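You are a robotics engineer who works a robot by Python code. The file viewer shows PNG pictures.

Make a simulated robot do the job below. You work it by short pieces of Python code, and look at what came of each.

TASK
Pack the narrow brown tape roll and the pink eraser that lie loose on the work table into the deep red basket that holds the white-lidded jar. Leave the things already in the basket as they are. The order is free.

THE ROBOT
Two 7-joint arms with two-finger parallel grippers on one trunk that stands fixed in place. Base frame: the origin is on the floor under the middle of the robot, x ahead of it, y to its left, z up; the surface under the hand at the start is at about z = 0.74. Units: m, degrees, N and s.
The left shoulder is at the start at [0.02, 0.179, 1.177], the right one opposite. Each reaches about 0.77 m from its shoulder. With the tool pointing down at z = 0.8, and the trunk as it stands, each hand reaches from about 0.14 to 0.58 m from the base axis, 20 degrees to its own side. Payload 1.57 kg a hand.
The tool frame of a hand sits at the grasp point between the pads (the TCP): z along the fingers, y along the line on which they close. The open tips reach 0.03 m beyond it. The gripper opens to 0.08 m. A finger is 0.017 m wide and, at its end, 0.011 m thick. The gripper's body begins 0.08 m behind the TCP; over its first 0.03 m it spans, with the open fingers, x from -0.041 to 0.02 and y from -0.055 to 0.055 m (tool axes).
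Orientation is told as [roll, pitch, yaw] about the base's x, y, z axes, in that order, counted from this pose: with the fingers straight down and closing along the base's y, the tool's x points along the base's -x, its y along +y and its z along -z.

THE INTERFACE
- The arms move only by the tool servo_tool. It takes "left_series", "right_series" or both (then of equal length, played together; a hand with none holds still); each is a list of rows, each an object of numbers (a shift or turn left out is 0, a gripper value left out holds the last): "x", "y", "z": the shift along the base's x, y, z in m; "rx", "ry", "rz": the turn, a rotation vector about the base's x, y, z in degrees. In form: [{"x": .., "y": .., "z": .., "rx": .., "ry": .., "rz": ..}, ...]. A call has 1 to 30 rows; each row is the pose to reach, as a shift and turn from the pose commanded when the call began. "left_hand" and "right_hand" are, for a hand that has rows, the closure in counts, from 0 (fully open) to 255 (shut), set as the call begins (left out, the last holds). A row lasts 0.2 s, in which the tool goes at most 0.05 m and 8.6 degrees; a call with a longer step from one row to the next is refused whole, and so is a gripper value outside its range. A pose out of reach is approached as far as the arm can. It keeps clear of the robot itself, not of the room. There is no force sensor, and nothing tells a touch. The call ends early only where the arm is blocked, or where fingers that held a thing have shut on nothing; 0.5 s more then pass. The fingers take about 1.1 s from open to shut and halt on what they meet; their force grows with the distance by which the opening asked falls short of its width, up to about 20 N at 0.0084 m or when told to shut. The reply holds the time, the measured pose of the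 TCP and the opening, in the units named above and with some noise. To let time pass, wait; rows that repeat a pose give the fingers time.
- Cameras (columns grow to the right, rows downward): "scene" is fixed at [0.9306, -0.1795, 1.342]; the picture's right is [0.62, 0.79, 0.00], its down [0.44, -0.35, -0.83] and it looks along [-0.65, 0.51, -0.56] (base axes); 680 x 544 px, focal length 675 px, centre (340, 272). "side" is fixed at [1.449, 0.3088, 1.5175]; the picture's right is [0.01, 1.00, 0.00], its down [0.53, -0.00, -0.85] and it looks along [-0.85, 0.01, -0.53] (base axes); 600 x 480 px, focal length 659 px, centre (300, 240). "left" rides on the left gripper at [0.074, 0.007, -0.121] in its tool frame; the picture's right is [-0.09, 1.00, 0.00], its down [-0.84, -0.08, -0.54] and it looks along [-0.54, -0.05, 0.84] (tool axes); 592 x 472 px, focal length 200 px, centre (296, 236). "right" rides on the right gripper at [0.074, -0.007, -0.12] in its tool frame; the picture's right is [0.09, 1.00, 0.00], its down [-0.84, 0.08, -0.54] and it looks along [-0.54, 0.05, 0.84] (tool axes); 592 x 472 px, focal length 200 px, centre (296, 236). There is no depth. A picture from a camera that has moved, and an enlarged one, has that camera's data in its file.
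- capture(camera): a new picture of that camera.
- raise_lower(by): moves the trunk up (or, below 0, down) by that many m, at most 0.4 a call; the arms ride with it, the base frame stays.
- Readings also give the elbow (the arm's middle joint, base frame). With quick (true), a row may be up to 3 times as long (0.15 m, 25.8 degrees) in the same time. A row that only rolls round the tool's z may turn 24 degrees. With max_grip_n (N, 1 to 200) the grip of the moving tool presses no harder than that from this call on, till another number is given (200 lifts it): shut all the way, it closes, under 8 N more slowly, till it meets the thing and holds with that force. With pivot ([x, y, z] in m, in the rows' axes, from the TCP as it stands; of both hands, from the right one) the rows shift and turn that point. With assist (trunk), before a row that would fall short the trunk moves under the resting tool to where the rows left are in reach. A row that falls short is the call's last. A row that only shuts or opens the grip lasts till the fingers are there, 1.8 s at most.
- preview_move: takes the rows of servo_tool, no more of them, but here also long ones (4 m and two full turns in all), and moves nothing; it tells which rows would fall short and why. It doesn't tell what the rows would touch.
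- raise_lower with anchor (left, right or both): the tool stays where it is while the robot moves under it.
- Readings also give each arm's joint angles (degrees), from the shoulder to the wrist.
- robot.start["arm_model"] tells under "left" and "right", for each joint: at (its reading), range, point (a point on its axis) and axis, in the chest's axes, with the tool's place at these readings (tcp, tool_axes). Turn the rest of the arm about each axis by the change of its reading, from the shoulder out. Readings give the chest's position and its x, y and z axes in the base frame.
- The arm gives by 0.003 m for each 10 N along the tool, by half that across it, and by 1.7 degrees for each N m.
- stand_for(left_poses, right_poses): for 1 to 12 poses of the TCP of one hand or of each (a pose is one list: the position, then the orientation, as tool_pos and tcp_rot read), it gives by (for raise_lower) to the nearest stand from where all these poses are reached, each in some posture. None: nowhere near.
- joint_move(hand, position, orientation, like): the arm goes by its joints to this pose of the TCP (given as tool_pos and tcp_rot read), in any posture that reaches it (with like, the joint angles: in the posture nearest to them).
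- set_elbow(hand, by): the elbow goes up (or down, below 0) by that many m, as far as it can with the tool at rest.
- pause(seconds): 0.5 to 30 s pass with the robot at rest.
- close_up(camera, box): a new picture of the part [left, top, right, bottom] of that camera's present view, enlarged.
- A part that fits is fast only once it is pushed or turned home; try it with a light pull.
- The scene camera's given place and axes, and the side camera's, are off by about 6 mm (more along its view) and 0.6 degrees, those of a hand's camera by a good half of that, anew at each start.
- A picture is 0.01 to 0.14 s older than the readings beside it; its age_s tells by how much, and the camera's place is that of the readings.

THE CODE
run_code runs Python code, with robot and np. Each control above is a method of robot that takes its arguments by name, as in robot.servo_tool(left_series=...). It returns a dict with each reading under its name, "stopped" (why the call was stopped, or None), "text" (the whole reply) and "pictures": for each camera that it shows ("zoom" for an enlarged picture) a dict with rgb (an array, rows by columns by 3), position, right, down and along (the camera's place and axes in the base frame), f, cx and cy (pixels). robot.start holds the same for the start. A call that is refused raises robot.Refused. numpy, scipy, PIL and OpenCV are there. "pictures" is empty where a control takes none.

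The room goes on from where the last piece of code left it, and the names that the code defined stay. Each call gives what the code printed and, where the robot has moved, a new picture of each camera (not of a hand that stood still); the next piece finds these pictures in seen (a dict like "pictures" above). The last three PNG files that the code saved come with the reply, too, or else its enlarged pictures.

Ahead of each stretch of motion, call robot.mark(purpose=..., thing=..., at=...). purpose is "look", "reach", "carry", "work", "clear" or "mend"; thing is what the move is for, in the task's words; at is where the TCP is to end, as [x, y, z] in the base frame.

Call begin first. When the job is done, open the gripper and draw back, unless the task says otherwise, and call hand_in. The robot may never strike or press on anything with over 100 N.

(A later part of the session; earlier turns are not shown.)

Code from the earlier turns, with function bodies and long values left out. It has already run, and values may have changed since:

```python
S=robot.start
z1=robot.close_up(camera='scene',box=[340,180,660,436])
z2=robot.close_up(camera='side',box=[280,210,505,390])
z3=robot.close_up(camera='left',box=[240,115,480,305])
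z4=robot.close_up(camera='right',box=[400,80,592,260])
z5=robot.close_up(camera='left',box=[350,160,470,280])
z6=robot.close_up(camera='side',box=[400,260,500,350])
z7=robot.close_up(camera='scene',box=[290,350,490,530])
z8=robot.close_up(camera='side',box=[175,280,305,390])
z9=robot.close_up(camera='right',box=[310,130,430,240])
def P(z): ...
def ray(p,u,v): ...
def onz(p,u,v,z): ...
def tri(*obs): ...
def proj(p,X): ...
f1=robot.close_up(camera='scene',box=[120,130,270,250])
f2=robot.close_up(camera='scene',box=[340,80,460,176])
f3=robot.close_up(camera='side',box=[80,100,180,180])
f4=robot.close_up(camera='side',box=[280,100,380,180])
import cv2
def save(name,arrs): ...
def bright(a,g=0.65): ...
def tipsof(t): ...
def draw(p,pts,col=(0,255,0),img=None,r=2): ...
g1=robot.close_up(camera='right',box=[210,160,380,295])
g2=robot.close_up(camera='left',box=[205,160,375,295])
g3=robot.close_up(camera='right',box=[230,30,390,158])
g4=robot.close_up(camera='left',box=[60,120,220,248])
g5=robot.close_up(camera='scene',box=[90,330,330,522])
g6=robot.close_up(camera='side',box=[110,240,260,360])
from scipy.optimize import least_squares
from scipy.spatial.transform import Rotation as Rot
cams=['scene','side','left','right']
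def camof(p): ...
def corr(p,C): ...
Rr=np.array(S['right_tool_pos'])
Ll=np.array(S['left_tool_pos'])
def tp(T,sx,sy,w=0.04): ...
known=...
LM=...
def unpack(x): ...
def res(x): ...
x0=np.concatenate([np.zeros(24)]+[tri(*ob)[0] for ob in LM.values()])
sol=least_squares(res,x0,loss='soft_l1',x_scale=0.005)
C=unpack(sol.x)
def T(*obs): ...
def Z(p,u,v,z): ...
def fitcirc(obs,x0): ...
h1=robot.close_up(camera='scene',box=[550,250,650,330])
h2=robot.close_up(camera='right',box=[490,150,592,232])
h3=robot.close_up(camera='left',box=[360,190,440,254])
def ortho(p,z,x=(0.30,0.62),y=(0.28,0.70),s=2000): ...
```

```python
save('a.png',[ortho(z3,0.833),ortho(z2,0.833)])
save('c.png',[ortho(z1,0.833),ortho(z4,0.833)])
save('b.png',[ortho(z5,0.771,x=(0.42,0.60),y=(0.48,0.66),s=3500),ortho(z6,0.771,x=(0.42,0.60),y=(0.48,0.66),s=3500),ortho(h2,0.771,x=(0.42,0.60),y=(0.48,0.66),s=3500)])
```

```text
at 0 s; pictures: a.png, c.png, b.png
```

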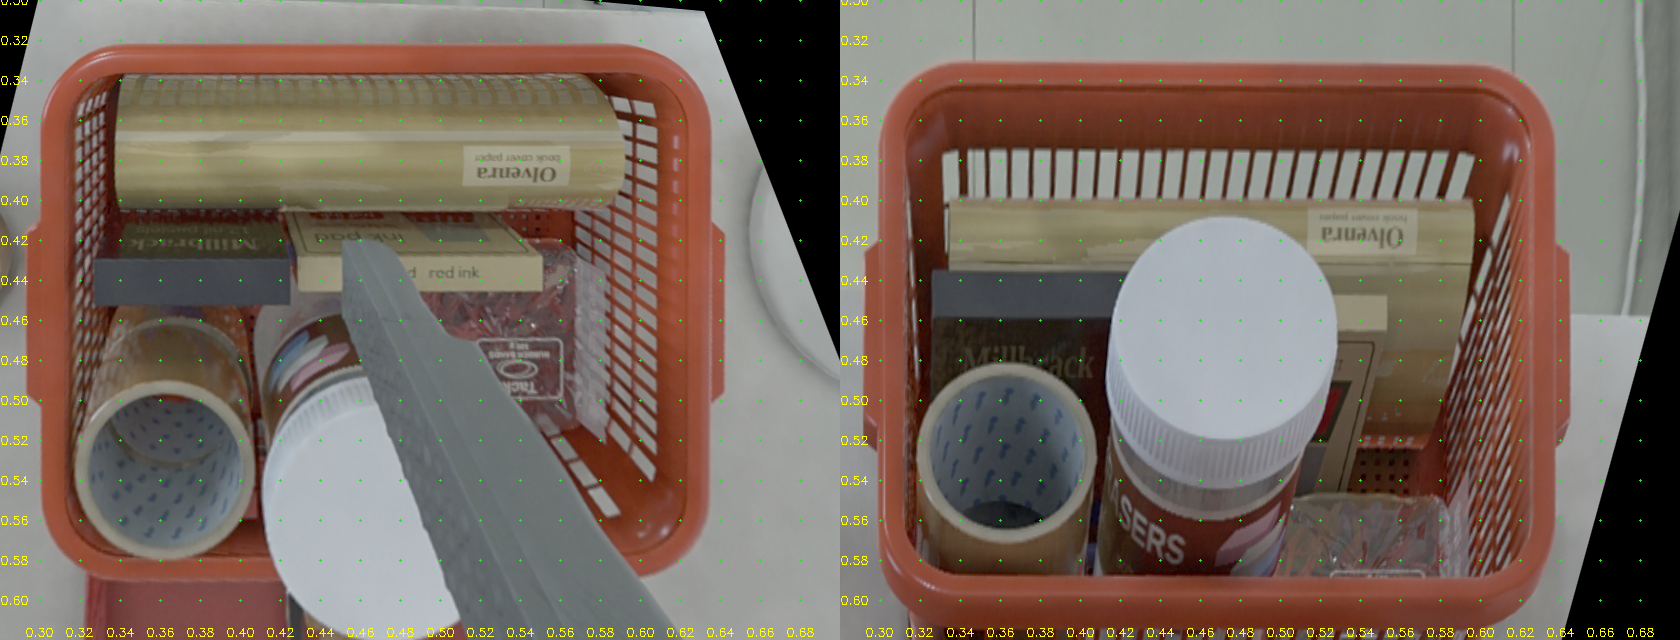

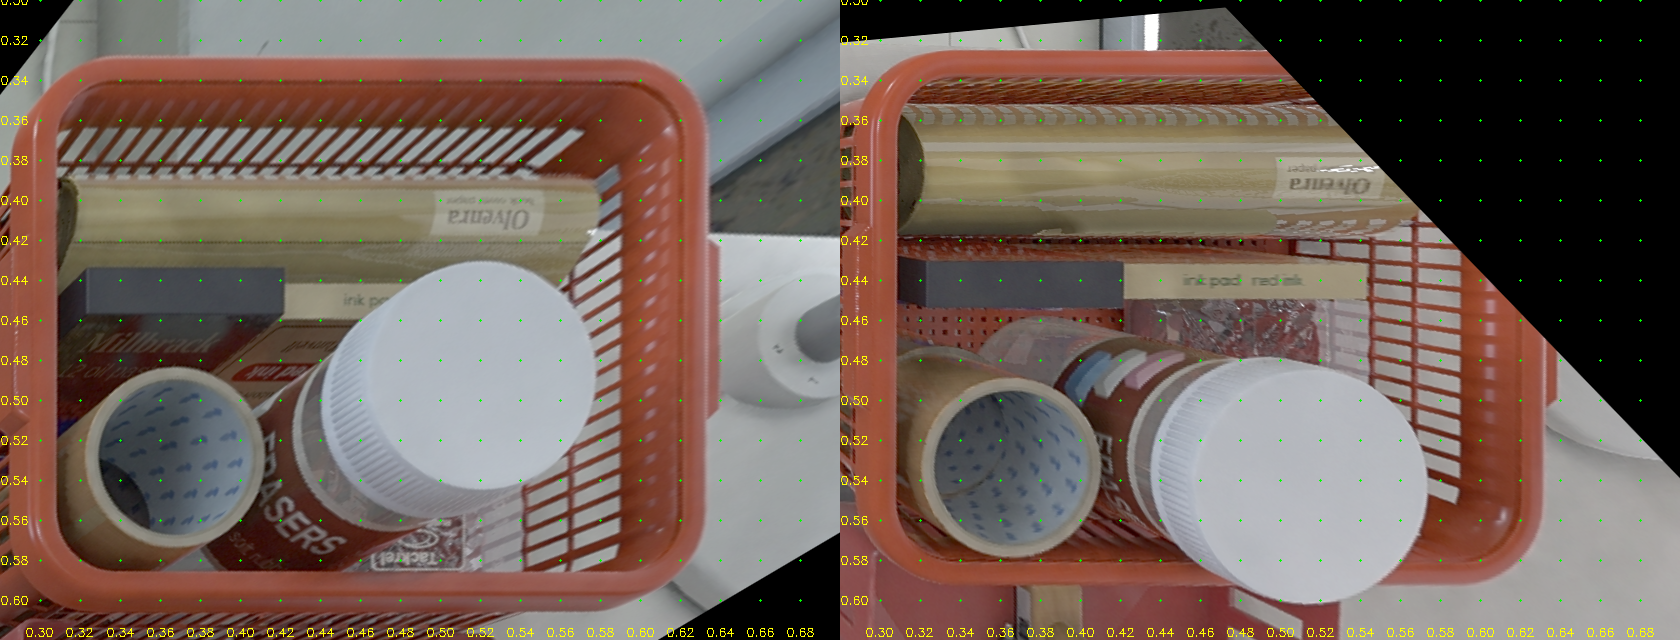

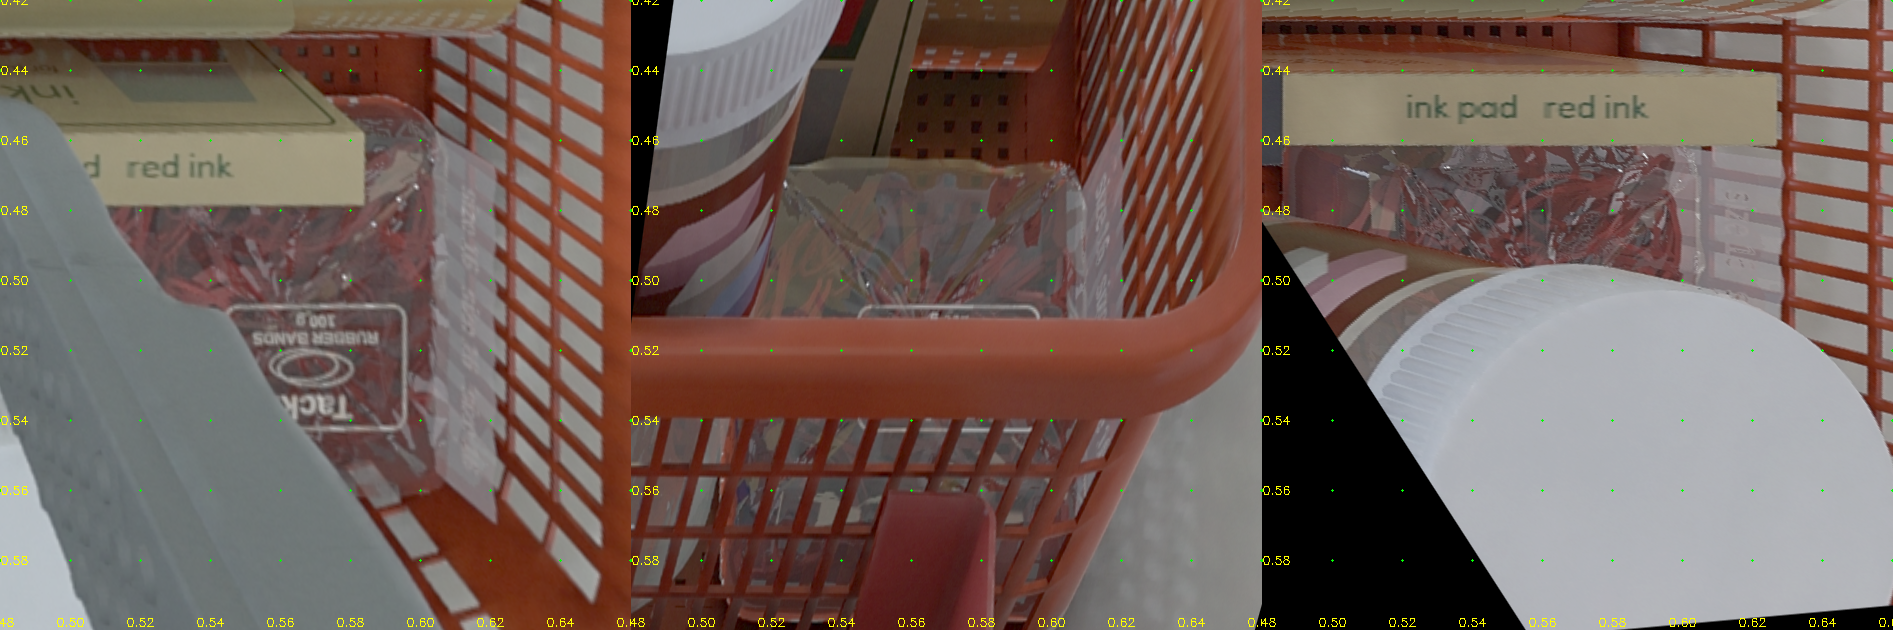

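```python
k1=robot.close_up(camera='side',box=[270,10,400,170])
k2=robot.close_up(camera='scene',box=[320,0,490,160])
k3=robot.close_up(camera='side',box=[50,10,180,170])
k4=robot.close_up(camera='scene',box=[90,0,290,160])
print([P(k)['rgb'].shape for k in (k1,k2,k3,k4)])
save('a.png',[bright(P(k1)['rgb'],0.5),bright(P(k3)['rgb'],0.5)])
save('b.png',[bright(P(k2)['rgb'],0.5),bright(P(k4)['rgb'],0.5)])
k5=robot.close_up(camera='scene',box=[375,472,435,520])
k6=robot.close_up(camera='side',box=[187,352,237,392])
save('c.png',[bright(P(k5)['rgb'],0.5)[:544],np.pad(bright(P(k6)['rgb'],0.5),((0,64),(0,0),(0,0)))])
```

```text
[(480, 600, 3), (544, 680, 3), (480, 600, 3), (544, 680, 3)]
at 0 s; pictures: a.png, b.png, c.png
```

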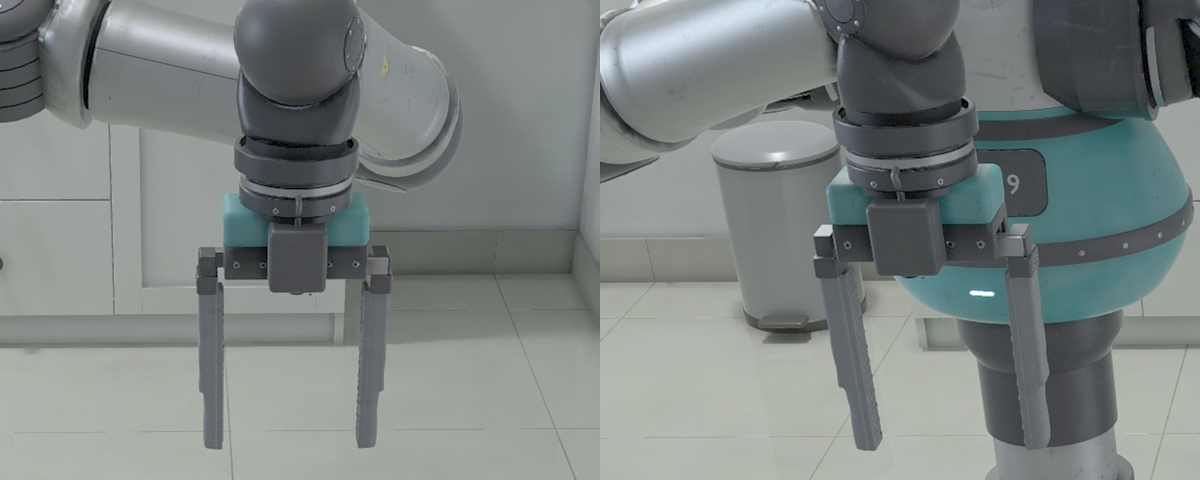

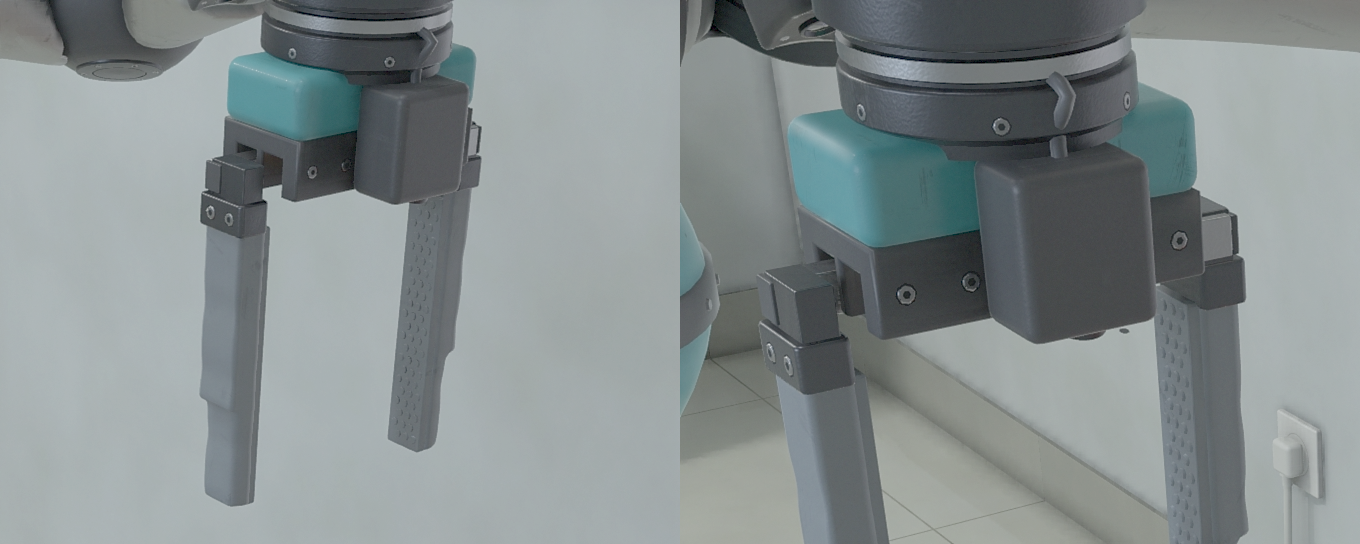

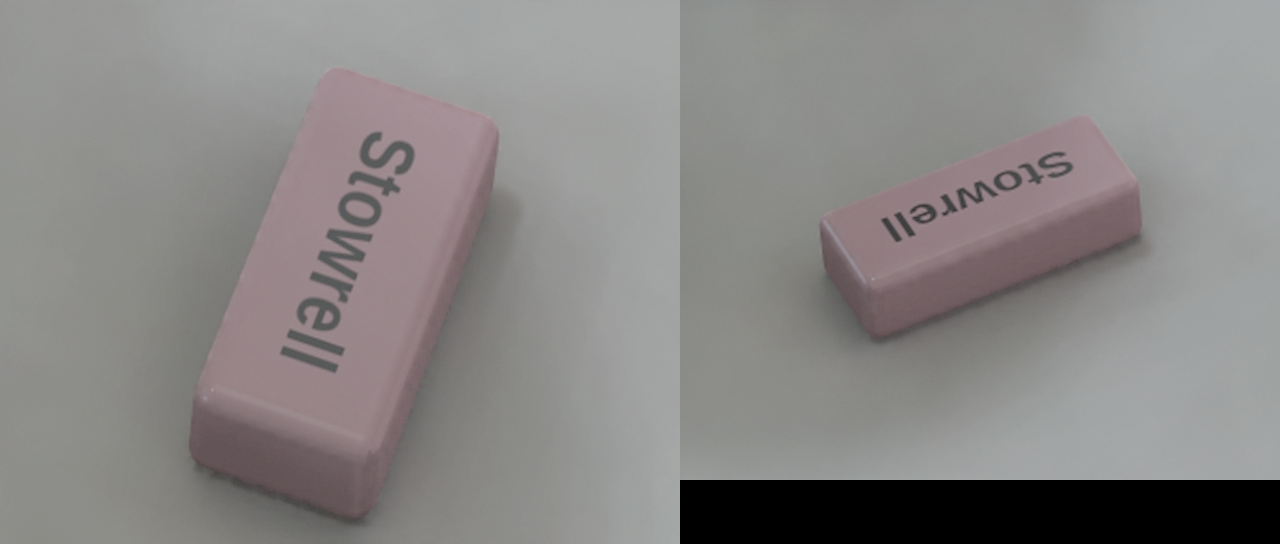

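```python
E=[T((k5,329,63),(k6,1087-680,114)),T((k5,498,120),(k6,1139-680,182)),T((k5,376,448),(k6,869-680,284)),T((k5,199,389),(k6,821-680,217))]
print(E); Ec=np.mean([e[0] for e in E],0);print('eraser top',Ec)
ax=(E[0][0]+E[1][0]-E[2][0]-E[3][0])/2;print(np.linalg.norm(ax),np.degrees(np.arctan2(ax[1],ax[0])))
print('bottom corner',T((k5,367,520),(k6,876-680,340)))
R0=np.diag([-1.,1,-1])
def Rtool(yaw,tilt): return Rot.from_euler('xyz',[0,-tilt,yaw],degrees=True).as_matrix()@R0
def box(x,y,z,s=0.004):
    g=[np.linspace(a,b,max(2,int(abs(b-a)/s)+1)) for a,b in(x,y,z)]
    return np.array(np.meshgrid(*g)).reshape(3,-1).T
def hand(op):
    h=op/2;L=[]
    for s in(-1,1):
        L+=[box((-.0085,.0085),(s*h,s*(h+.011)),(-.005,.03)),box((-.009,.009),(s*h,s*(h+.015)),(-.095,-.005))]
    L+=[box((-.02,.02),(-.043,.043),(-.125,-.08)),box((-.041,-.02),(-.017,.017),(-.125,-.08)),box((.02,.09),(-.015,.03),(-.14,-.105),0.008)]
    return np.vstack(L)
def sdbox(p,lo,hi):
    c=(np.array(lo)+hi)/2;h=(np.array(hi)-lo)/2;q=np.abs(p-c)-h
    return np.linalg.norm(np.maximum(q,0),axis=1)+np.minimum(q.max(1),0)
def sdcyl(p,c,r,z0,z1):
    q=np.c_[np.linalg.norm(p[:,:2]-c,axis=1)-r,np.abs(p[:,2]-(z0+z1)/2)-(z1-z0)/2]
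    return np.linalg.norm(np.maximum(q,0),axis=1)+np.minimum(q.max(1),0)
def sdwall(p):
    ins=np.clip(0.829-p[:,2],0,0.09)*0.13
    q=np.abs(p[:,:2]-[0.4595,0.468])-(np.array([0.1225,0.156])-0.025)
    d=np.linalg.norm(np.maximum(q,0),axis=1)+np.minimum(q.max(1),0)-0.025+ins
    q=np.c_[np.abs(d-0.01)-0.01,p[:,2]-0.83]
    return np.linalg.norm(np.maximum(q,0),axis=1)+np.minimum(q.max(1),0)
def clear(p):
    return {k:round(float(v.min())*1000,1) for k,v in dict(jar=np.minimum(sdcyl(p,[.5243,.4619],.054,.853,.875),sdcyl(p,[.5243,.4619],.052,.74,.86)),ink=sdbox(p,[.432,.43,.74],[.452,.557,.824]),wall=sdwall(p),roll=sdbox(p,[.338,.33,.74],[.424,.605,.825]),wide=sdcyl(p,[.5316,.3629],.045,.74,.838),blk=sdbox(p,[.43,.325,.74],[.454,.427,.83])).items()}
def ev(tip,yaw,tilt,op):
    R=Rtool(yaw,tilt);tcp=np.array(tip)-0.03*R[:,2];w=tcp-0.21*R[:,2]-[0.0187,0.179,1.1774]
    return np.round(tcp,4).tolist(),clear(hand(op)@R.T+tcp),round(np.linalg.norm(w),3),round(np.linalg.norm(w[:2]),3)
for tilt in(25,30,35):
    print('tilt',tilt)
    print(' pickE',ev([.6157,.1624,.745],29,tilt,.06)[2:])
    for yaw in(5,10,15,20,25): print(' E',yaw,ev([.510,.567,.777],yaw,tilt,.048))
    for yaw in(40,45,50,55):
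        a=np.radians(yaw);d=np.array([np.cos(a),np.sin(a),0]);n=np.array([-d[1],d[0],0])
        print(' T',yaw,ev(np.array([.51,.564,.781])+0.0405*n+0.005*d,yaw,tilt,.016))
```

```text
[(array([0.5979, 0.176 , 0.7478]), [0.0, 0.0]), (array([0.6125, 0.1845, 0.7479]), [0.0002, 0.0002]), (array([0.6334, 0.1492, 0.7492]), [0.0001, 0.0001]), (array([0.6186, 0.1409, 0.7482]), [0.0002, 0.0002])]
eraser top [0.6156   0.16265  0.748275]
0.04089501803398552 120.57922687248907
bottom corner (array([0.6333, 0.1493, 0.7386]), [0.0001, 0.0001])
tilt 25
 pickE (np.float64(0.556), np.float64(0.513))
 E 5 ([0.4974, 0.5659, 0.8042], {'jar': 16.0, 'ink': 25.7, 'wall': 15.2, 'roll': 36.3, 'wide': 121.5, 'blk': 99.2}, np.float64(0.574), np.float64(0.544))
 E 10 ([0.4975, 0.5648, 0.8042], {'jar': 15.0, 'ink': 28.0, 'wall': 14.9, 'roll': 36.3, 'wide': 120.8, 'blk': 94.5}, np.float64(0.569), np.float64(0.539))
 E 15 ([0.4978, 0.5637, 0.8042], {'jar': 13.3, 'ink': 30.6, 'wall': 14.9, 'roll': 36.3, 'wide': 118.7, 'blk': 90.4}, np.float64(0.565), np.float64(0.534))
 E 20 ([0.4981, 0.5627, 0.8042], {'jar': 10.3, 'ink': 27.3, 'wall': 15.2, 'roll': 36.3, 'wide': 115.5, 'blk': 87.0}, np.float64(0.561), np.float64(0.531))
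 E 25 ([0.4985, 0.5616, 0.8042], {'jar': 6.4, 'ink': 24.2, 'wall': 15.7, 'roll': 36.3, 'wide': 110.3, 'blk': 84.4}, np.float64(0.559), np.float64(0.528))
 T 40 ([0.4781, 0.5901, 0.8082], {'jar': 30.9, 'ink': 21.8, 'wall': 0.5, 'roll': 24.3, 'wide': 133.2, 'blk': 88.0}, np.float64(0.557), np.float64(0.528))
 T 45 ([0.4759, 0.5872, 0.8082], {'jar': 25.8, 'ink': 19.4, 'wall': 3.2, 'roll': 22.0, 'wide': 128.6, 'blk': 77.3}, np.float64(0.554), np.float64(0.524))
 T 50 ([0.474, 0.5842, 0.8082], {'jar': 20.5, 'ink': 17.7, 'wall': 6.2, 'roll': 20.1, 'wide': 124.2, 'blk': 67.1}, np.float64(0.552), np.float64(0.522))
 T 55 ([0.4724, 0.5809, 0.8082], {'jar': 15.3, 'ink': 13.8, 'wall': 9.7, 'roll': 18.8, 'wide': 117.9, 'blk': 57.7}, np.float64(0.55), np.float64(0.52))
tilt 30
 pickE (np.float64(0.546), np.float64(0.498))
 E 5 ([0.4951, 0.5657, 0.803], {'jar': 16.6, 'ink': 19.7, 'wall': 15.3, 'roll': 23.9, 'wide': 121.7, 'blk': 96.4}, np.float64(0.564), np.float64(0.53))
 E 10 ([0.4952, 0.5644, 0.803], {'jar': 15.2, 'ink': 21.9, 'wall': 15.0, 'roll': 23.9, 'wide': 120.8, 'blk': 91.0}, np.float64(0.558), np.float64(0.523))
 E 15 ([0.4955, 0.5631, 0.803], {'jar': 14.2, 'ink': 24.5, 'wall': 15.1, 'roll': 23.9, 'wide': 118.7, 'blk': 86.0}, np.float64(0.553), np.float64(0.518))
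 E 20 ([0.4959, 0.5619, 0.803], {'jar': 10.8, 'ink': 22.4, 'wall': 15.4, 'roll': 23.9, 'wide': 115.2, 'blk': 81.6}, np.float64(0.548), np.float64(0.513))
 E 25 ([0.4964, 0.5607, 0.803], {'jar': 6.6, 'ink': 18.8, 'wall': 16.0, 'roll': 23.9, 'wide': 108.9, 'blk': 78.0}, np.float64(0.545), np.float64(0.51))
 T 40 ([0.4763, 0.5886, 0.807], {'jar': 30.9, 'ink': 16.2, 'wall': 0.8, 'roll': 19.8, 'wide': 129.7, 'blk': 82.8}, np.float64(0.543), np.float64(0.509))
 T 45 ([0.4743, 0.5856, 0.807], {'jar': 25.8, 'ink': 14.1, 'wall': 3.5, 'roll': 17.9, 'wide': 124.3, 'blk': 70.9}, np.float64(0.54), np.float64(0.506))
 T 50 ([0.4725, 0.5824, 0.807], {'jar': 20.1, 'ink': 13.2, 'wall': 6.6, 'roll': 16.5, 'wide': 119.2, 'blk': 59.3}, np.float64(0.538), np.float64(0.504))
 T 55 ([0.4711, 0.579, 0.807], {'jar': 13.9, 'ink': 9.1, 'wall': 10.1, 'roll': 15.6, 'wide': 114.2, 'blk': 48.2}, np.float64(0.537), np.float64(0.502))
tilt 35
 pickE (np.float64(0.538), np.float64(0.484))
 E 5 ([0.4929, 0.5655, 0.8016], {'jar': 17.3, 'ink': 13.5, 'wall': 15.3, 'roll': 11.0, 'wide': 122.0, 'blk': 93.8}, np.float64(0.555), np.float64(0.517))
 E 10 ([0.4931, 0.564, 0.8016], {'jar': 15.5, 'ink': 15.7, 'wall': 15.2, 'roll': 11.0, 'wide': 120.8, 'blk': 87.7}, np.float64(0.548), np.float64(0.509))
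 E 15 ([0.4934, 0.5625, 0.8016], {'jar': 14.2, 'ink': 18.1, 'wall': 15.3, 'roll': 11.0, 'wide': 118.7, 'blk': 82.0}, np.float64(0.542), np.float64(0.503))
 E 20 ([0.4938, 0.5611, 0.8016], {'jar': 11.9, 'ink': 17.8, 'wall': 15.6, 'roll': 11.0, 'wide': 115.1, 'blk': 76.8}, np.float64(0.537), np.float64(0.497))
 E 25 ([0.4944, 0.5597, 0.8016], {'jar': 7.2, 'ink': 13.6, 'wall': 16.2, 'roll': 11.0, 'wide': 108.1, 'blk': 72.2}, np.float64(0.534), np.float64(0.493))
 T 40 ([0.4746, 0.5872, 0.8056], {'jar': 30.9, 'ink': 10.6, 'wall': 1.1, 'roll': 15.0, 'wide': 126.7, 'blk': 79.7}, np.float64(0.531), np.float64(0.492))
 T 45 ([0.4727, 0.584, 0.8056], {'jar': 25.8, 'ink': 8.9, 'wall': 3.9, 'roll': 13.5, 'wide': 120.5, 'blk': 67.0}, np.float64(0.528), np.float64(0.488))
 T 50 ([0.4711, 0.5807, 0.8056], {'jar': 20.1, 'ink': 9.0, 'wall': 7.0, 'roll': 12.6, 'wide': 114.3, 'blk': 54.2}, np.float64(0.526), np.float64(0.486))
 T 55 ([0.4698, 0.5772, 0.8056], {'jar': 13.8, 'ink': 4.9, 'wall': 10.5, 'roll': 12.1, 'wide': 108.2, 'blk': 41.6}, np.float64(0.525), np.float64(0.485))
at 0 s; pictures: none, as the robot has not moved
```

```python
def rows_from(p0,Ra,poses):
    out=[]
    for p,R in poses:
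        d=np.array(p)-p0;rv=Rot.from_matrix(R@Ra.T).as_rotvec(degrees=True)
        out.append(dict(zip(['x','y','z','rx','ry','rz'],[float(v) for v in list(d)+list(rv)])))
    return out
cur=dict(p=np.array([0.3465,0.372,1.0403]),yaw=0.,tilt=0.)
key=[([0.59,0.165,0.83],30.5,30),([0.6027,0.155,0.771],30.5,30),([0.55,0.25,0.92],25,30),([0.4955,0.563,0.92],17,30),([0.4955,0.563,0.803],17,30),([0.4955,0.563,0.92],17,30),([0.432,0.232,0.85],45,30),([0.432,0.232,0.775],45,30),([0.472,0.581,0.93],52,30),([0.472,0.581,0.807],52,30)]
r=robot.preview_move(left_series=rows_from(cur['p'],Rtool(0,0),[(p,Rtool(a,b)) for p,a,b in key]))
print(r['text'])
print(robot.stand_for(left_poses=[list(p)+[0,-b,a] for p,a,b in key])['text'])
```

```text
every row is in reach
by: -0.1
at 0 s; pictures: scene, side
```

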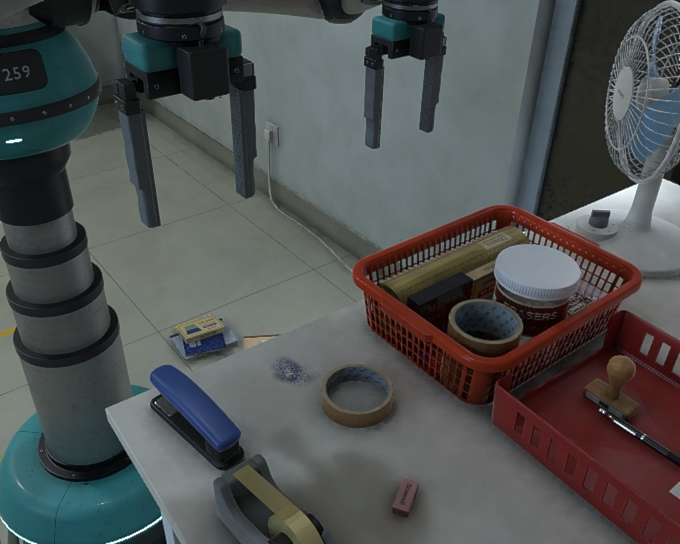

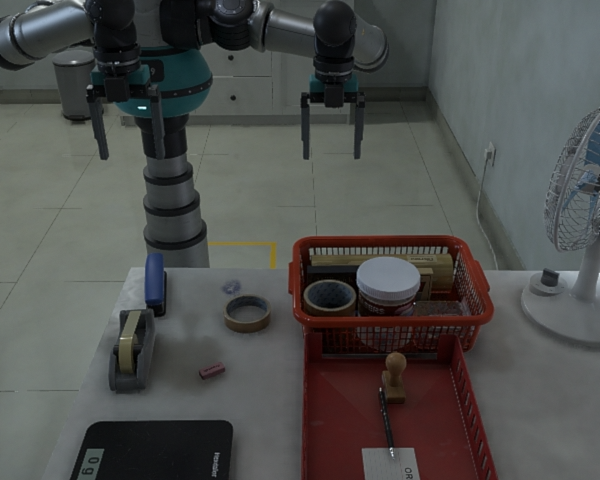

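```python
def tcp_of(tip,yaw,tilt): return np.array(tip)-0.03*Rtool(yaw,tilt)[:,2]
def dn(yaw):
    a=np.radians(yaw);d=np.array([np.cos(a),np.sin(a),0]);return d,np.array([-d[1],d[0],0])
for tilt in(22,25,28,30):
    d,n=dn(53);d2,n2=dn(40)
    K=[([.6156,.1626,.744],30.5),([.510,.567,.777],15),(np.array([.4696,.2135,.748])+.0405*n2+.005*d2,40),(np.array([.51,.564,.781])+.0405*n+.005*d,53)]
    print(tilt,[robot.stand_for(left_poses=[[float(v) for v in tcp_of(p,a,tilt)]+[0,-tilt,a]])['text'] for p,a in K])
from scipy.interpolate import PchipInterpolator
def path(W,step=0.035,n=None,dstep=6.):
    W=np.array(W,float)
    L=np.maximum(np.linalg.norm(np.diff(W[:,:3],axis=0),axis=1)/step,np.linalg.norm(np.diff(W[:,3:],axis=0),axis=1)/dstep)
    s=np.r_[0,np.cumsum(L)];f=PchipInterpolator(s,W)
    n=n or int(np.ceil(s[-1]*1.25))+1
    t=np.arange(1,n+1)/n;u=0.4*t+0.6*(3*t**2-2*t**3)
    return f(u*s[-1])
def mkrows(c,Q): return rows_from(np.array(c[:3]),Rtool(c[3],c[4]),[(q[:3],Rtool(q[3],q[4])) for q in Q])
def show(r): print({k:v for k,v in r.items() if k not in('text','pictures','chest axes')})
```

```text
22 ['by: -0.2', 'by: None', 'by: 0.0', 'by: -0.2']
25 ['by: -0.2', 'by: -0.2', 'by: 0.0', 'by: -0.2']
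28 ['by: -0.2', 'by: -0.2', 'by: 0.0', 'by: -0.2']
30 ['by: -0.2', 'by: -0.2', 'by: 0.0', 'by: -0.2']
at 0 s; pictures: scene, side
```

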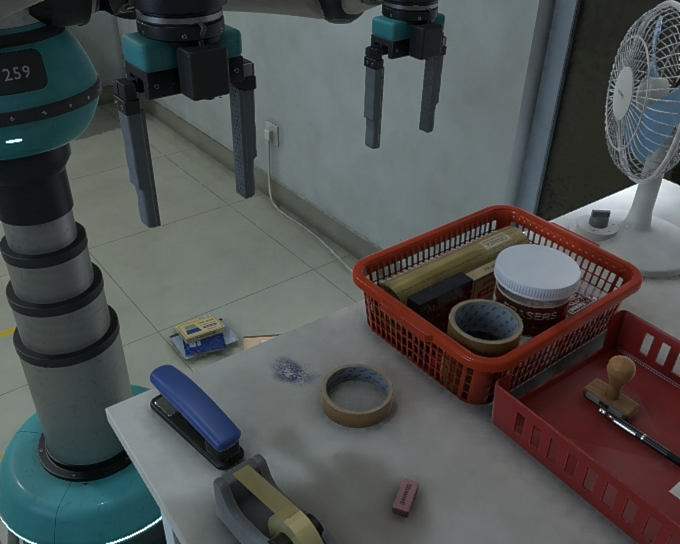

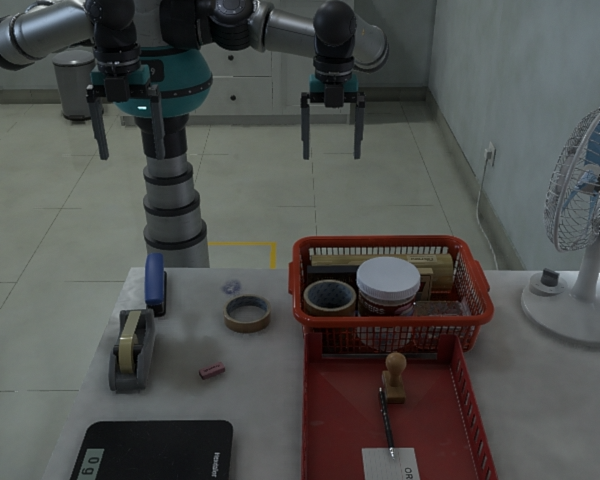

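```python
TILT=28.
gE=tcp_of([.6156,.1626,.7445],30.5,TILT)
pre=gE+np.array([-0.008,-0.002,0.04])
robot.mark(purpose='reach',thing='pink eraser',at=[float(v) for v in gE])
r=robot.raise_lower(by=-0.12);show(r)
cL=np.r_[r['left_tool_pos'],0,0];cR=np.r_[r['right_tool_pos'],0,0]
Q=path([cL,[0.49,0.225,0.895,20,19],np.r_[pre,30.5,TILT]])
QR=path([cR,cR+[-0.05,-0.15,0,0,0]],n=8);QR=np.vstack([QR]+[QR[-1:]]*(len(Q)-8))
pv=robot.preview_move(left_series=mkrows(cL,Q),right_series=mkrows(cR,QR));print(len(Q),pv['text'])
print(min(min(clear(hand(.08)@Rtool(q[3],q[4]).T+q[:3]).values()) for q in Q))
if 'every row is in reach' in pv['text']:
    r=robot.servo_tool(left_series=mkrows(cL,Q),right_series=mkrows(cR,QR),left_hand=73);show(r);cL=Q[-1].copy()
```

```text
{'stopped': None, 'time_s': 2.2, 'left_tool_pos': [0.3467, 0.3716, 0.9208], 'left_tcp_rot': [0.0, 0.0, 0.0], 'left_grip_width': 0.0799, 'left_joint angles': [53.0, 72.5, -30.6, 105.0, 85.4, -115.4, 25.9], 'left_elbow': [0.1164, 0.4526, 1.0173], 'right_tool_pos': [0.4504, 0.0398, 0.9718], 'right_tcp_rot': [0.0, -0.1, 0.0], 'right_grip_width': 0.0799, 'right_joint angles': [94.4, 4.0, -70.5, 67.0, -93.8, 110.0, -116.9], 'right_elbow': [0.3121, -0.1731, 1.0886], 'trunk travel left (down, up)': [-0.111, 0.459], 'chest position': [0.0001, 0.0009, 1.0591]}
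14 every row is in reach
39.2
{'stopped': None, 'time_s': 5.4, 'left_tool_pos': [0.5942, 0.1537, 0.8115], 'left_tcp_rot': [0.0, -27.7, 30.5], 'left_grip_width': 0.0567, 'left_joint angles': [70.6, 20.7, -66.2, 66.5, 40.5, -87.8, 69.8], 'left_elbow': [0.2874, 0.2568, 0.9767], 'right_tool_pos': [0.4009, -0.11, 0.9696], 'right_tcp_rot': [-0.1, -0.1, 0.0], 'right_grip_width': 0.0799, 'right_joint angles': [104.7, 37.2, -85.7, 99.4, -76.2, 100.9, -116.1], 'right_elbow': [0.2639, -0.3334, 1.1234], "left joints allow a turn about the tool's z of": [250.0, -150.0], "right joints allow a turn about the tool's z of": [310.0, -50.0], 'trunk travel left (down, up)': [-0.111, 0.459], 'chest position': [0.0, -0.0001, 1.0572]}
at 5 s; pictures: scene, right, left, side
```

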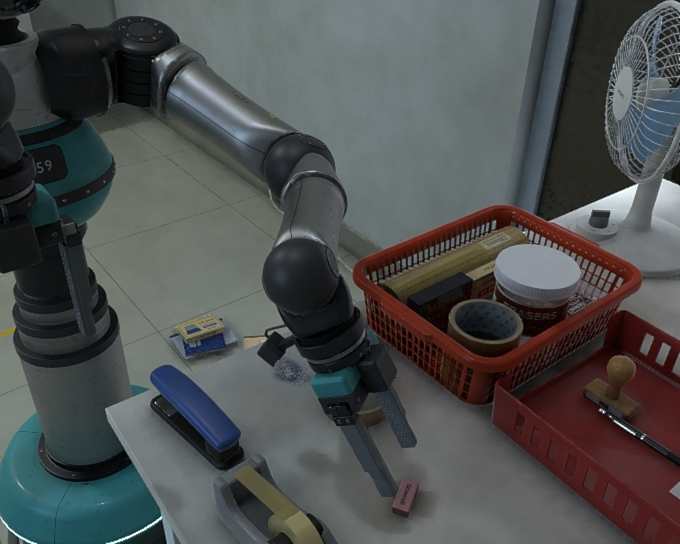

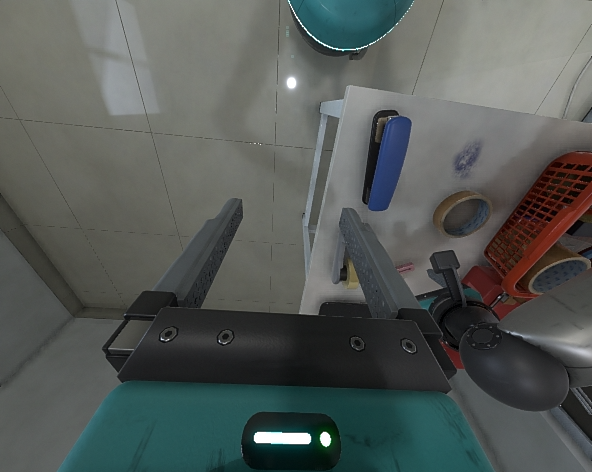

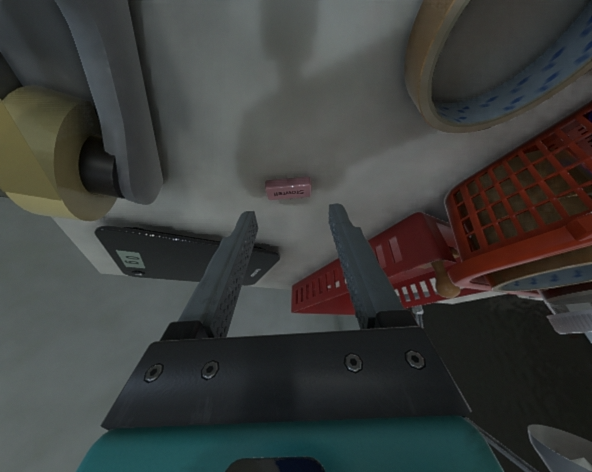

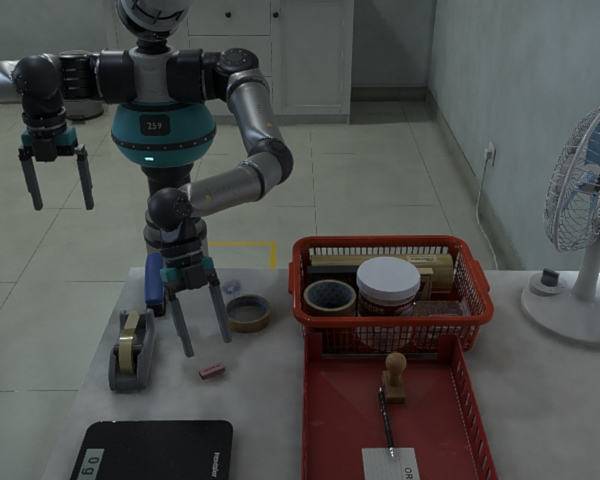

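```python
def zoom(cam,box):
    p=dict(P(robot.close_up(camera=cam,box=box)));p['cam']=cam;return p
def Rof(r): return Rot.from_euler('xyz',r['left_tcp_rot'],degrees=True).as_matrix()@R0
def tips(r):
    R=Rof(r);h=r['left_grip_width']/2
    return [np.array(r['left_tool_pos'])+R@np.array([sx*.0085,sy*w,.03]) for sx in(-1,1) for sy in(-1,1) for w in(h,h+.011)]
a=zoom('left',[235,150,355,246]);b=zoom('scene',[345,425,465,521]);c=zoom('side',[160,315,260,395])
pts=tips(r)+[e[0] for e in E]
for nme,p in zip('abc',(a,b,c)): save(nme+'.png',[draw(corr(p,C),pts)])
```

```text
at 5 s; pictures: a.png, b.png, c.png
```

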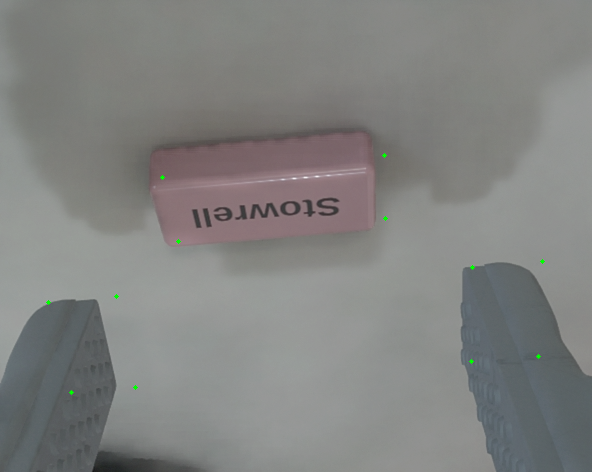

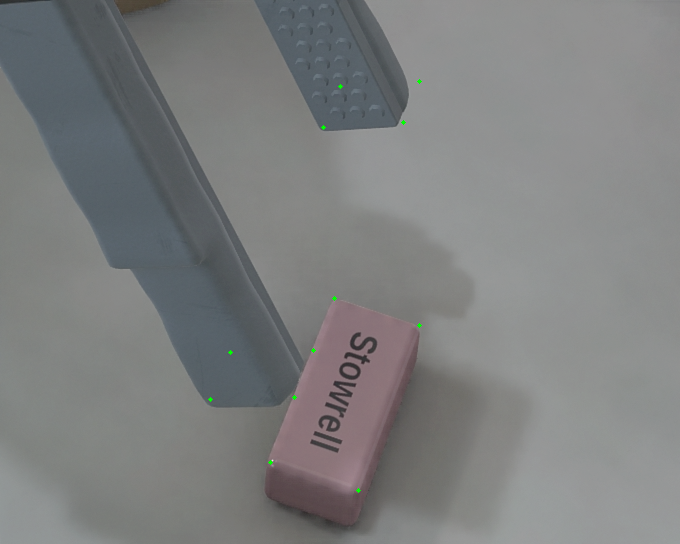

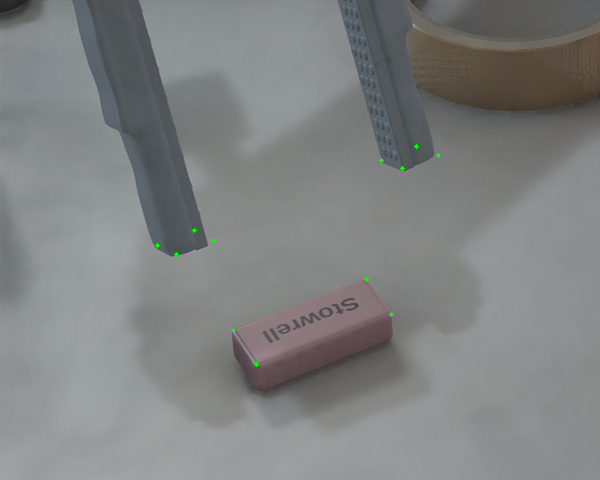

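```python
def go(W,step=0.035,n=None,**kw):
    global cL,r
    Q=path([cL]+list(W),step=step,n=n)
    r=robot.servo_tool(left_series=mkrows(cL,Q),**kw);cL=Q[-1].copy();show(r);return r
def grip(v,**kw):
    global r
    r=robot.servo_tool(left_series=[{'x':0}],left_hand=v,**kw);show(r);return r
gE=tcp_of(np.array([.6156,.1626,.7442])+0.003*dn(30.5)[0],30.5,TILT)
robot.mark(purpose='reach',thing='pink eraser',at=[float(v) for v in gE])
go([np.r_[gE,30.5,TILT]],n=4)
if r['stopped'] is None: grip(255,max_grip_n=10)
a=zoom('left',[235,160,355,256]);b=zoom('scene',[345,435,465,531]);c=zoom('side',[160,315,260,395])
```

```text
{'stopped': None, 'time_s': 6.6, 'left_tool_pos': [0.6072, 0.1571, 0.7697], 'left_tcp_rot': [0.0, -27.7, 30.5], 'left_grip_width': 0.0568, 'left_joint angles': [68.1, 17.6, -66.9, 57.6, 38.4, -80.6, 67.6], 'left_elbow': [0.2885, 0.2431, 0.9607], 'right_tool_pos': [0.4009, -0.1102, 0.9695], 'right_tcp_rot': [0.0, -0.1, 0.0], 'right_grip_width': 0.0799, 'right_joint angles': [104.7, 37.2, -85.7, 99.4, -76.2, 100.9, -116.1], 'right_elbow': [0.2639, -0.3334, 1.1234], "left joints allow a turn about the tool's z of": [250.0, -140.0], 'trunk travel left (down, up)': [-0.111, 0.459], 'chest position': [0.0, -0.0003, 1.0572]}
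{'stopped': None, 'time_s': 7.5, 'left_tool_pos': [0.606, 0.1578, 0.7707], 'left_tcp_rot': [0.1, -27.8, 30.4], 'left_grip_width': 0.0416, 'left_joint angles': [68.0, 17.8, -66.9, 58.1, 38.3, -80.7, 67.7], 'left_elbow': [0.2886, 0.2418, 0.962], 'right_tool_pos': [0.4009, -0.1101, 0.9695], 'right_tcp_rot': [0.0, -0.1, 0.0], 'right_grip_width': 0.0799, 'right_joint angles': [104.7, 37.2, -85.7, 99.4, -76.2, 100.9, -116.1], 'right_elbow': [0.2639, -0.3334, 1.1234], "left joints allow a turn about the tool's z of": [250.0, -140.0], 'trunk travel left (down, up)': [-0.111, 0.459], 'chest position': [0.0, -0.0002, 1.0572]}
at 8 s; pictures: scene, left, side, 059_zoom.png, 060_zoom.png, 061_zoom.png
```

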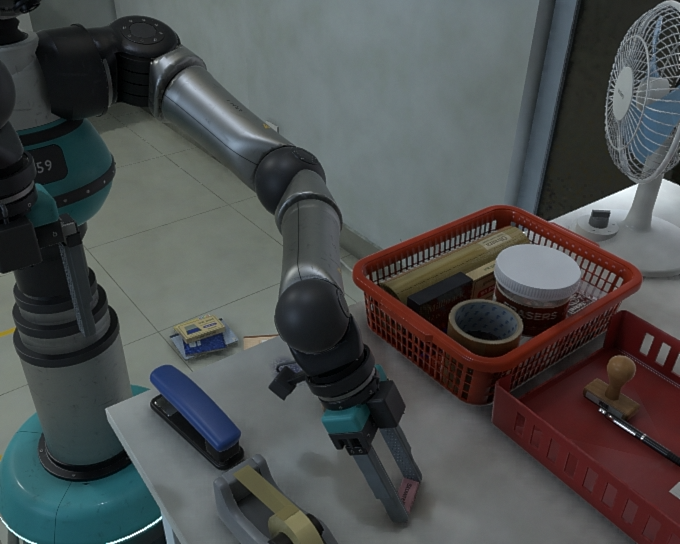

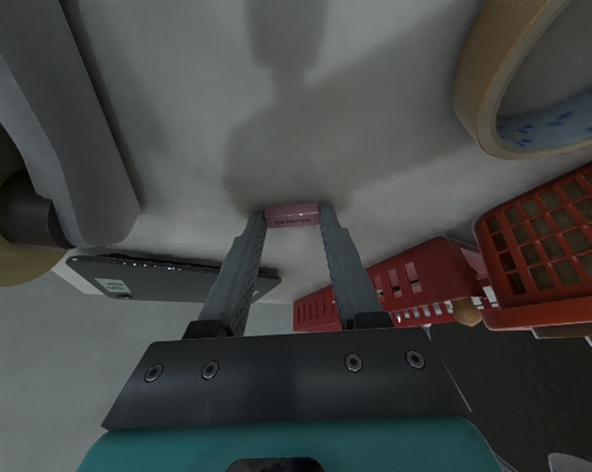

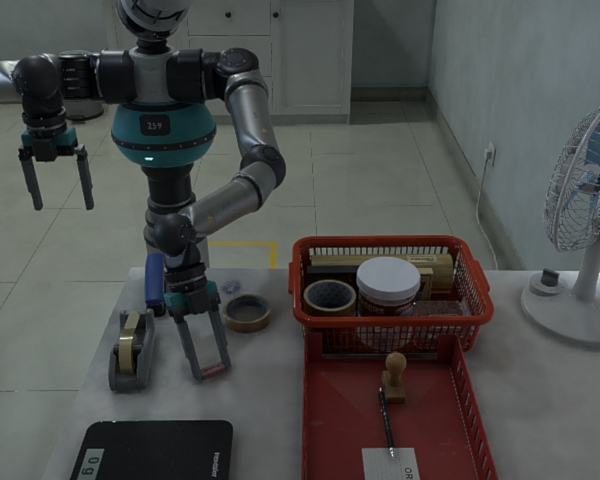

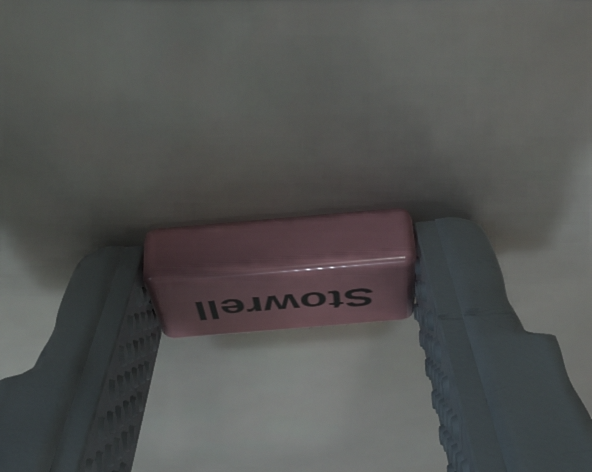

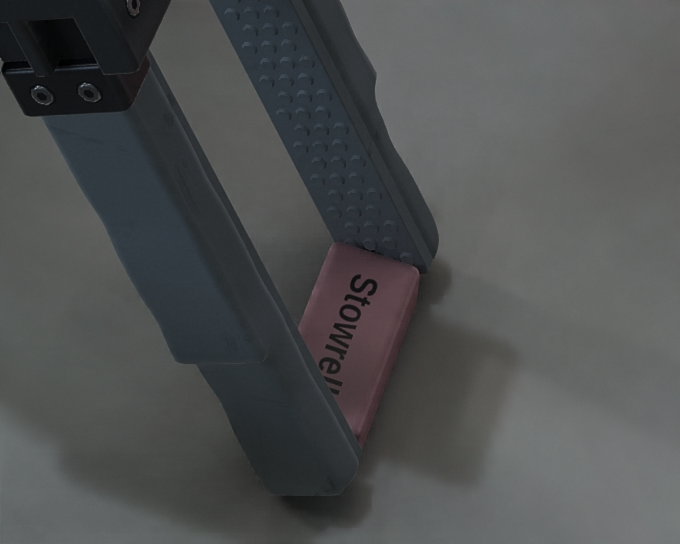

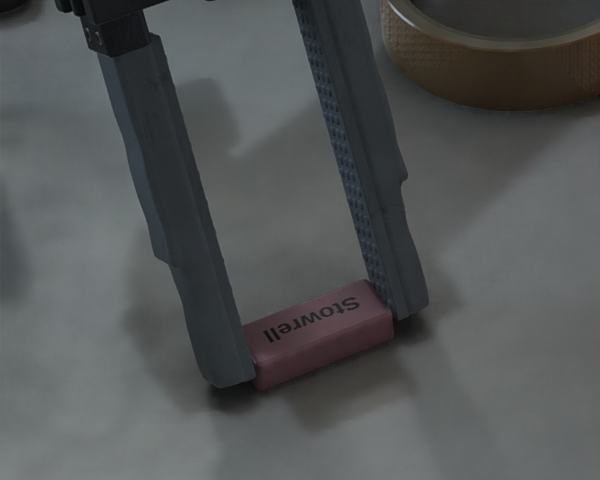

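```python
tipE=np.array([.522,.5665,.778]);YE=14.
print(ev(tipE,YE,TILT,.049))
pE=tcp_of(tipE,YE,TILT)
W=[np.r_[cL[:3]+[-0.008,0.005,0.06],30,TILT],[0.555,0.265,0.92,26,TILT],[0.518,0.43,0.945,19,TILT],[pE[0]-0.002,pE[1]-0.012,0.93,YE,TILT],np.r_[pE+[0,0.001,0.09],YE,TILT],np.r_[pE+[0,0,0.04],YE,TILT]]
Q=path([cL]+W)
pv=robot.preview_move(left_series=mkrows(cL,np.vstack([Q,np.r_[pE,YE,TILT]])));print(len(Q),pv['text'])
cl=[min(clear(hand(.042)@Rtool(q[3],q[4]).T+q[:3]).values()) for q in Q];print(cl)
if 'every row is in reach' in pv['text'] and min(cl)>9:
    robot.mark(purpose='carry',thing='pink eraser',at=[float(v) for v in pE])
    go(W)
    a=zoom('left',[195,110,395,270]);b=zoom('scene',[520,210,660,322]);c=zoom('side',[385,250,505,346])
    for nme,p in zip('abc',(a,b,c)): save(nme+'.png',[draw(corr(p,C),tips(r))])
```

```text
([0.5083, 0.5631, 0.8045], {'jar': 8.9, 'ink': 35.7, 'wall': 15.1, 'roll': 29.9, 'wide': 115.4, 'blk': 89.2}, np.float64(0.566), np.float64(0.534))
22 every row is in reach
[109.5, 105.7, 100.6, 96.4, 81.9, 66.3, 54.6, 56.0, 56.5, 63.6, 43.3, 37.1, 39.3, 39.1, 36.9, 32.8, 27.3, 19.4, 17.7, 13.0, 12.6, 12.1]
{'stopped': None, 'time_s': 12.3, 'left_tool_pos': [0.5103, 0.5631, 0.8434], 'left_tcp_rot': [0.0, -28.1, 14.0], 'left_grip_width': 0.0415, 'left_joint angles': [64.0, 61.6, -45.9, 48.4, 69.7, -69.0, -5.6], 'left_elbow': [0.1674, 0.4259, 1.0052], 'right_tool_pos': [0.401, -0.1101, 0.9697], 'right_tcp_rot': [0.0, -0.1, 0.0], 'right_grip_width': 0.0799, 'right_joint angles': [104.6, 37.2, -85.7, 99.4, -76.2, 100.9, -116.1], 'right_elbow': [0.2618, -0.3323, 1.1221], "left joints allow a turn about the tool's z of": [160.0, -180.0], 'trunk travel left (down, up)': [-0.111, 0.459], 'chest position': [0.0001, -0.0002, 1.0577]}
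at 12 s; pictures: scene, left, side, a.png, b.png, c.png
```

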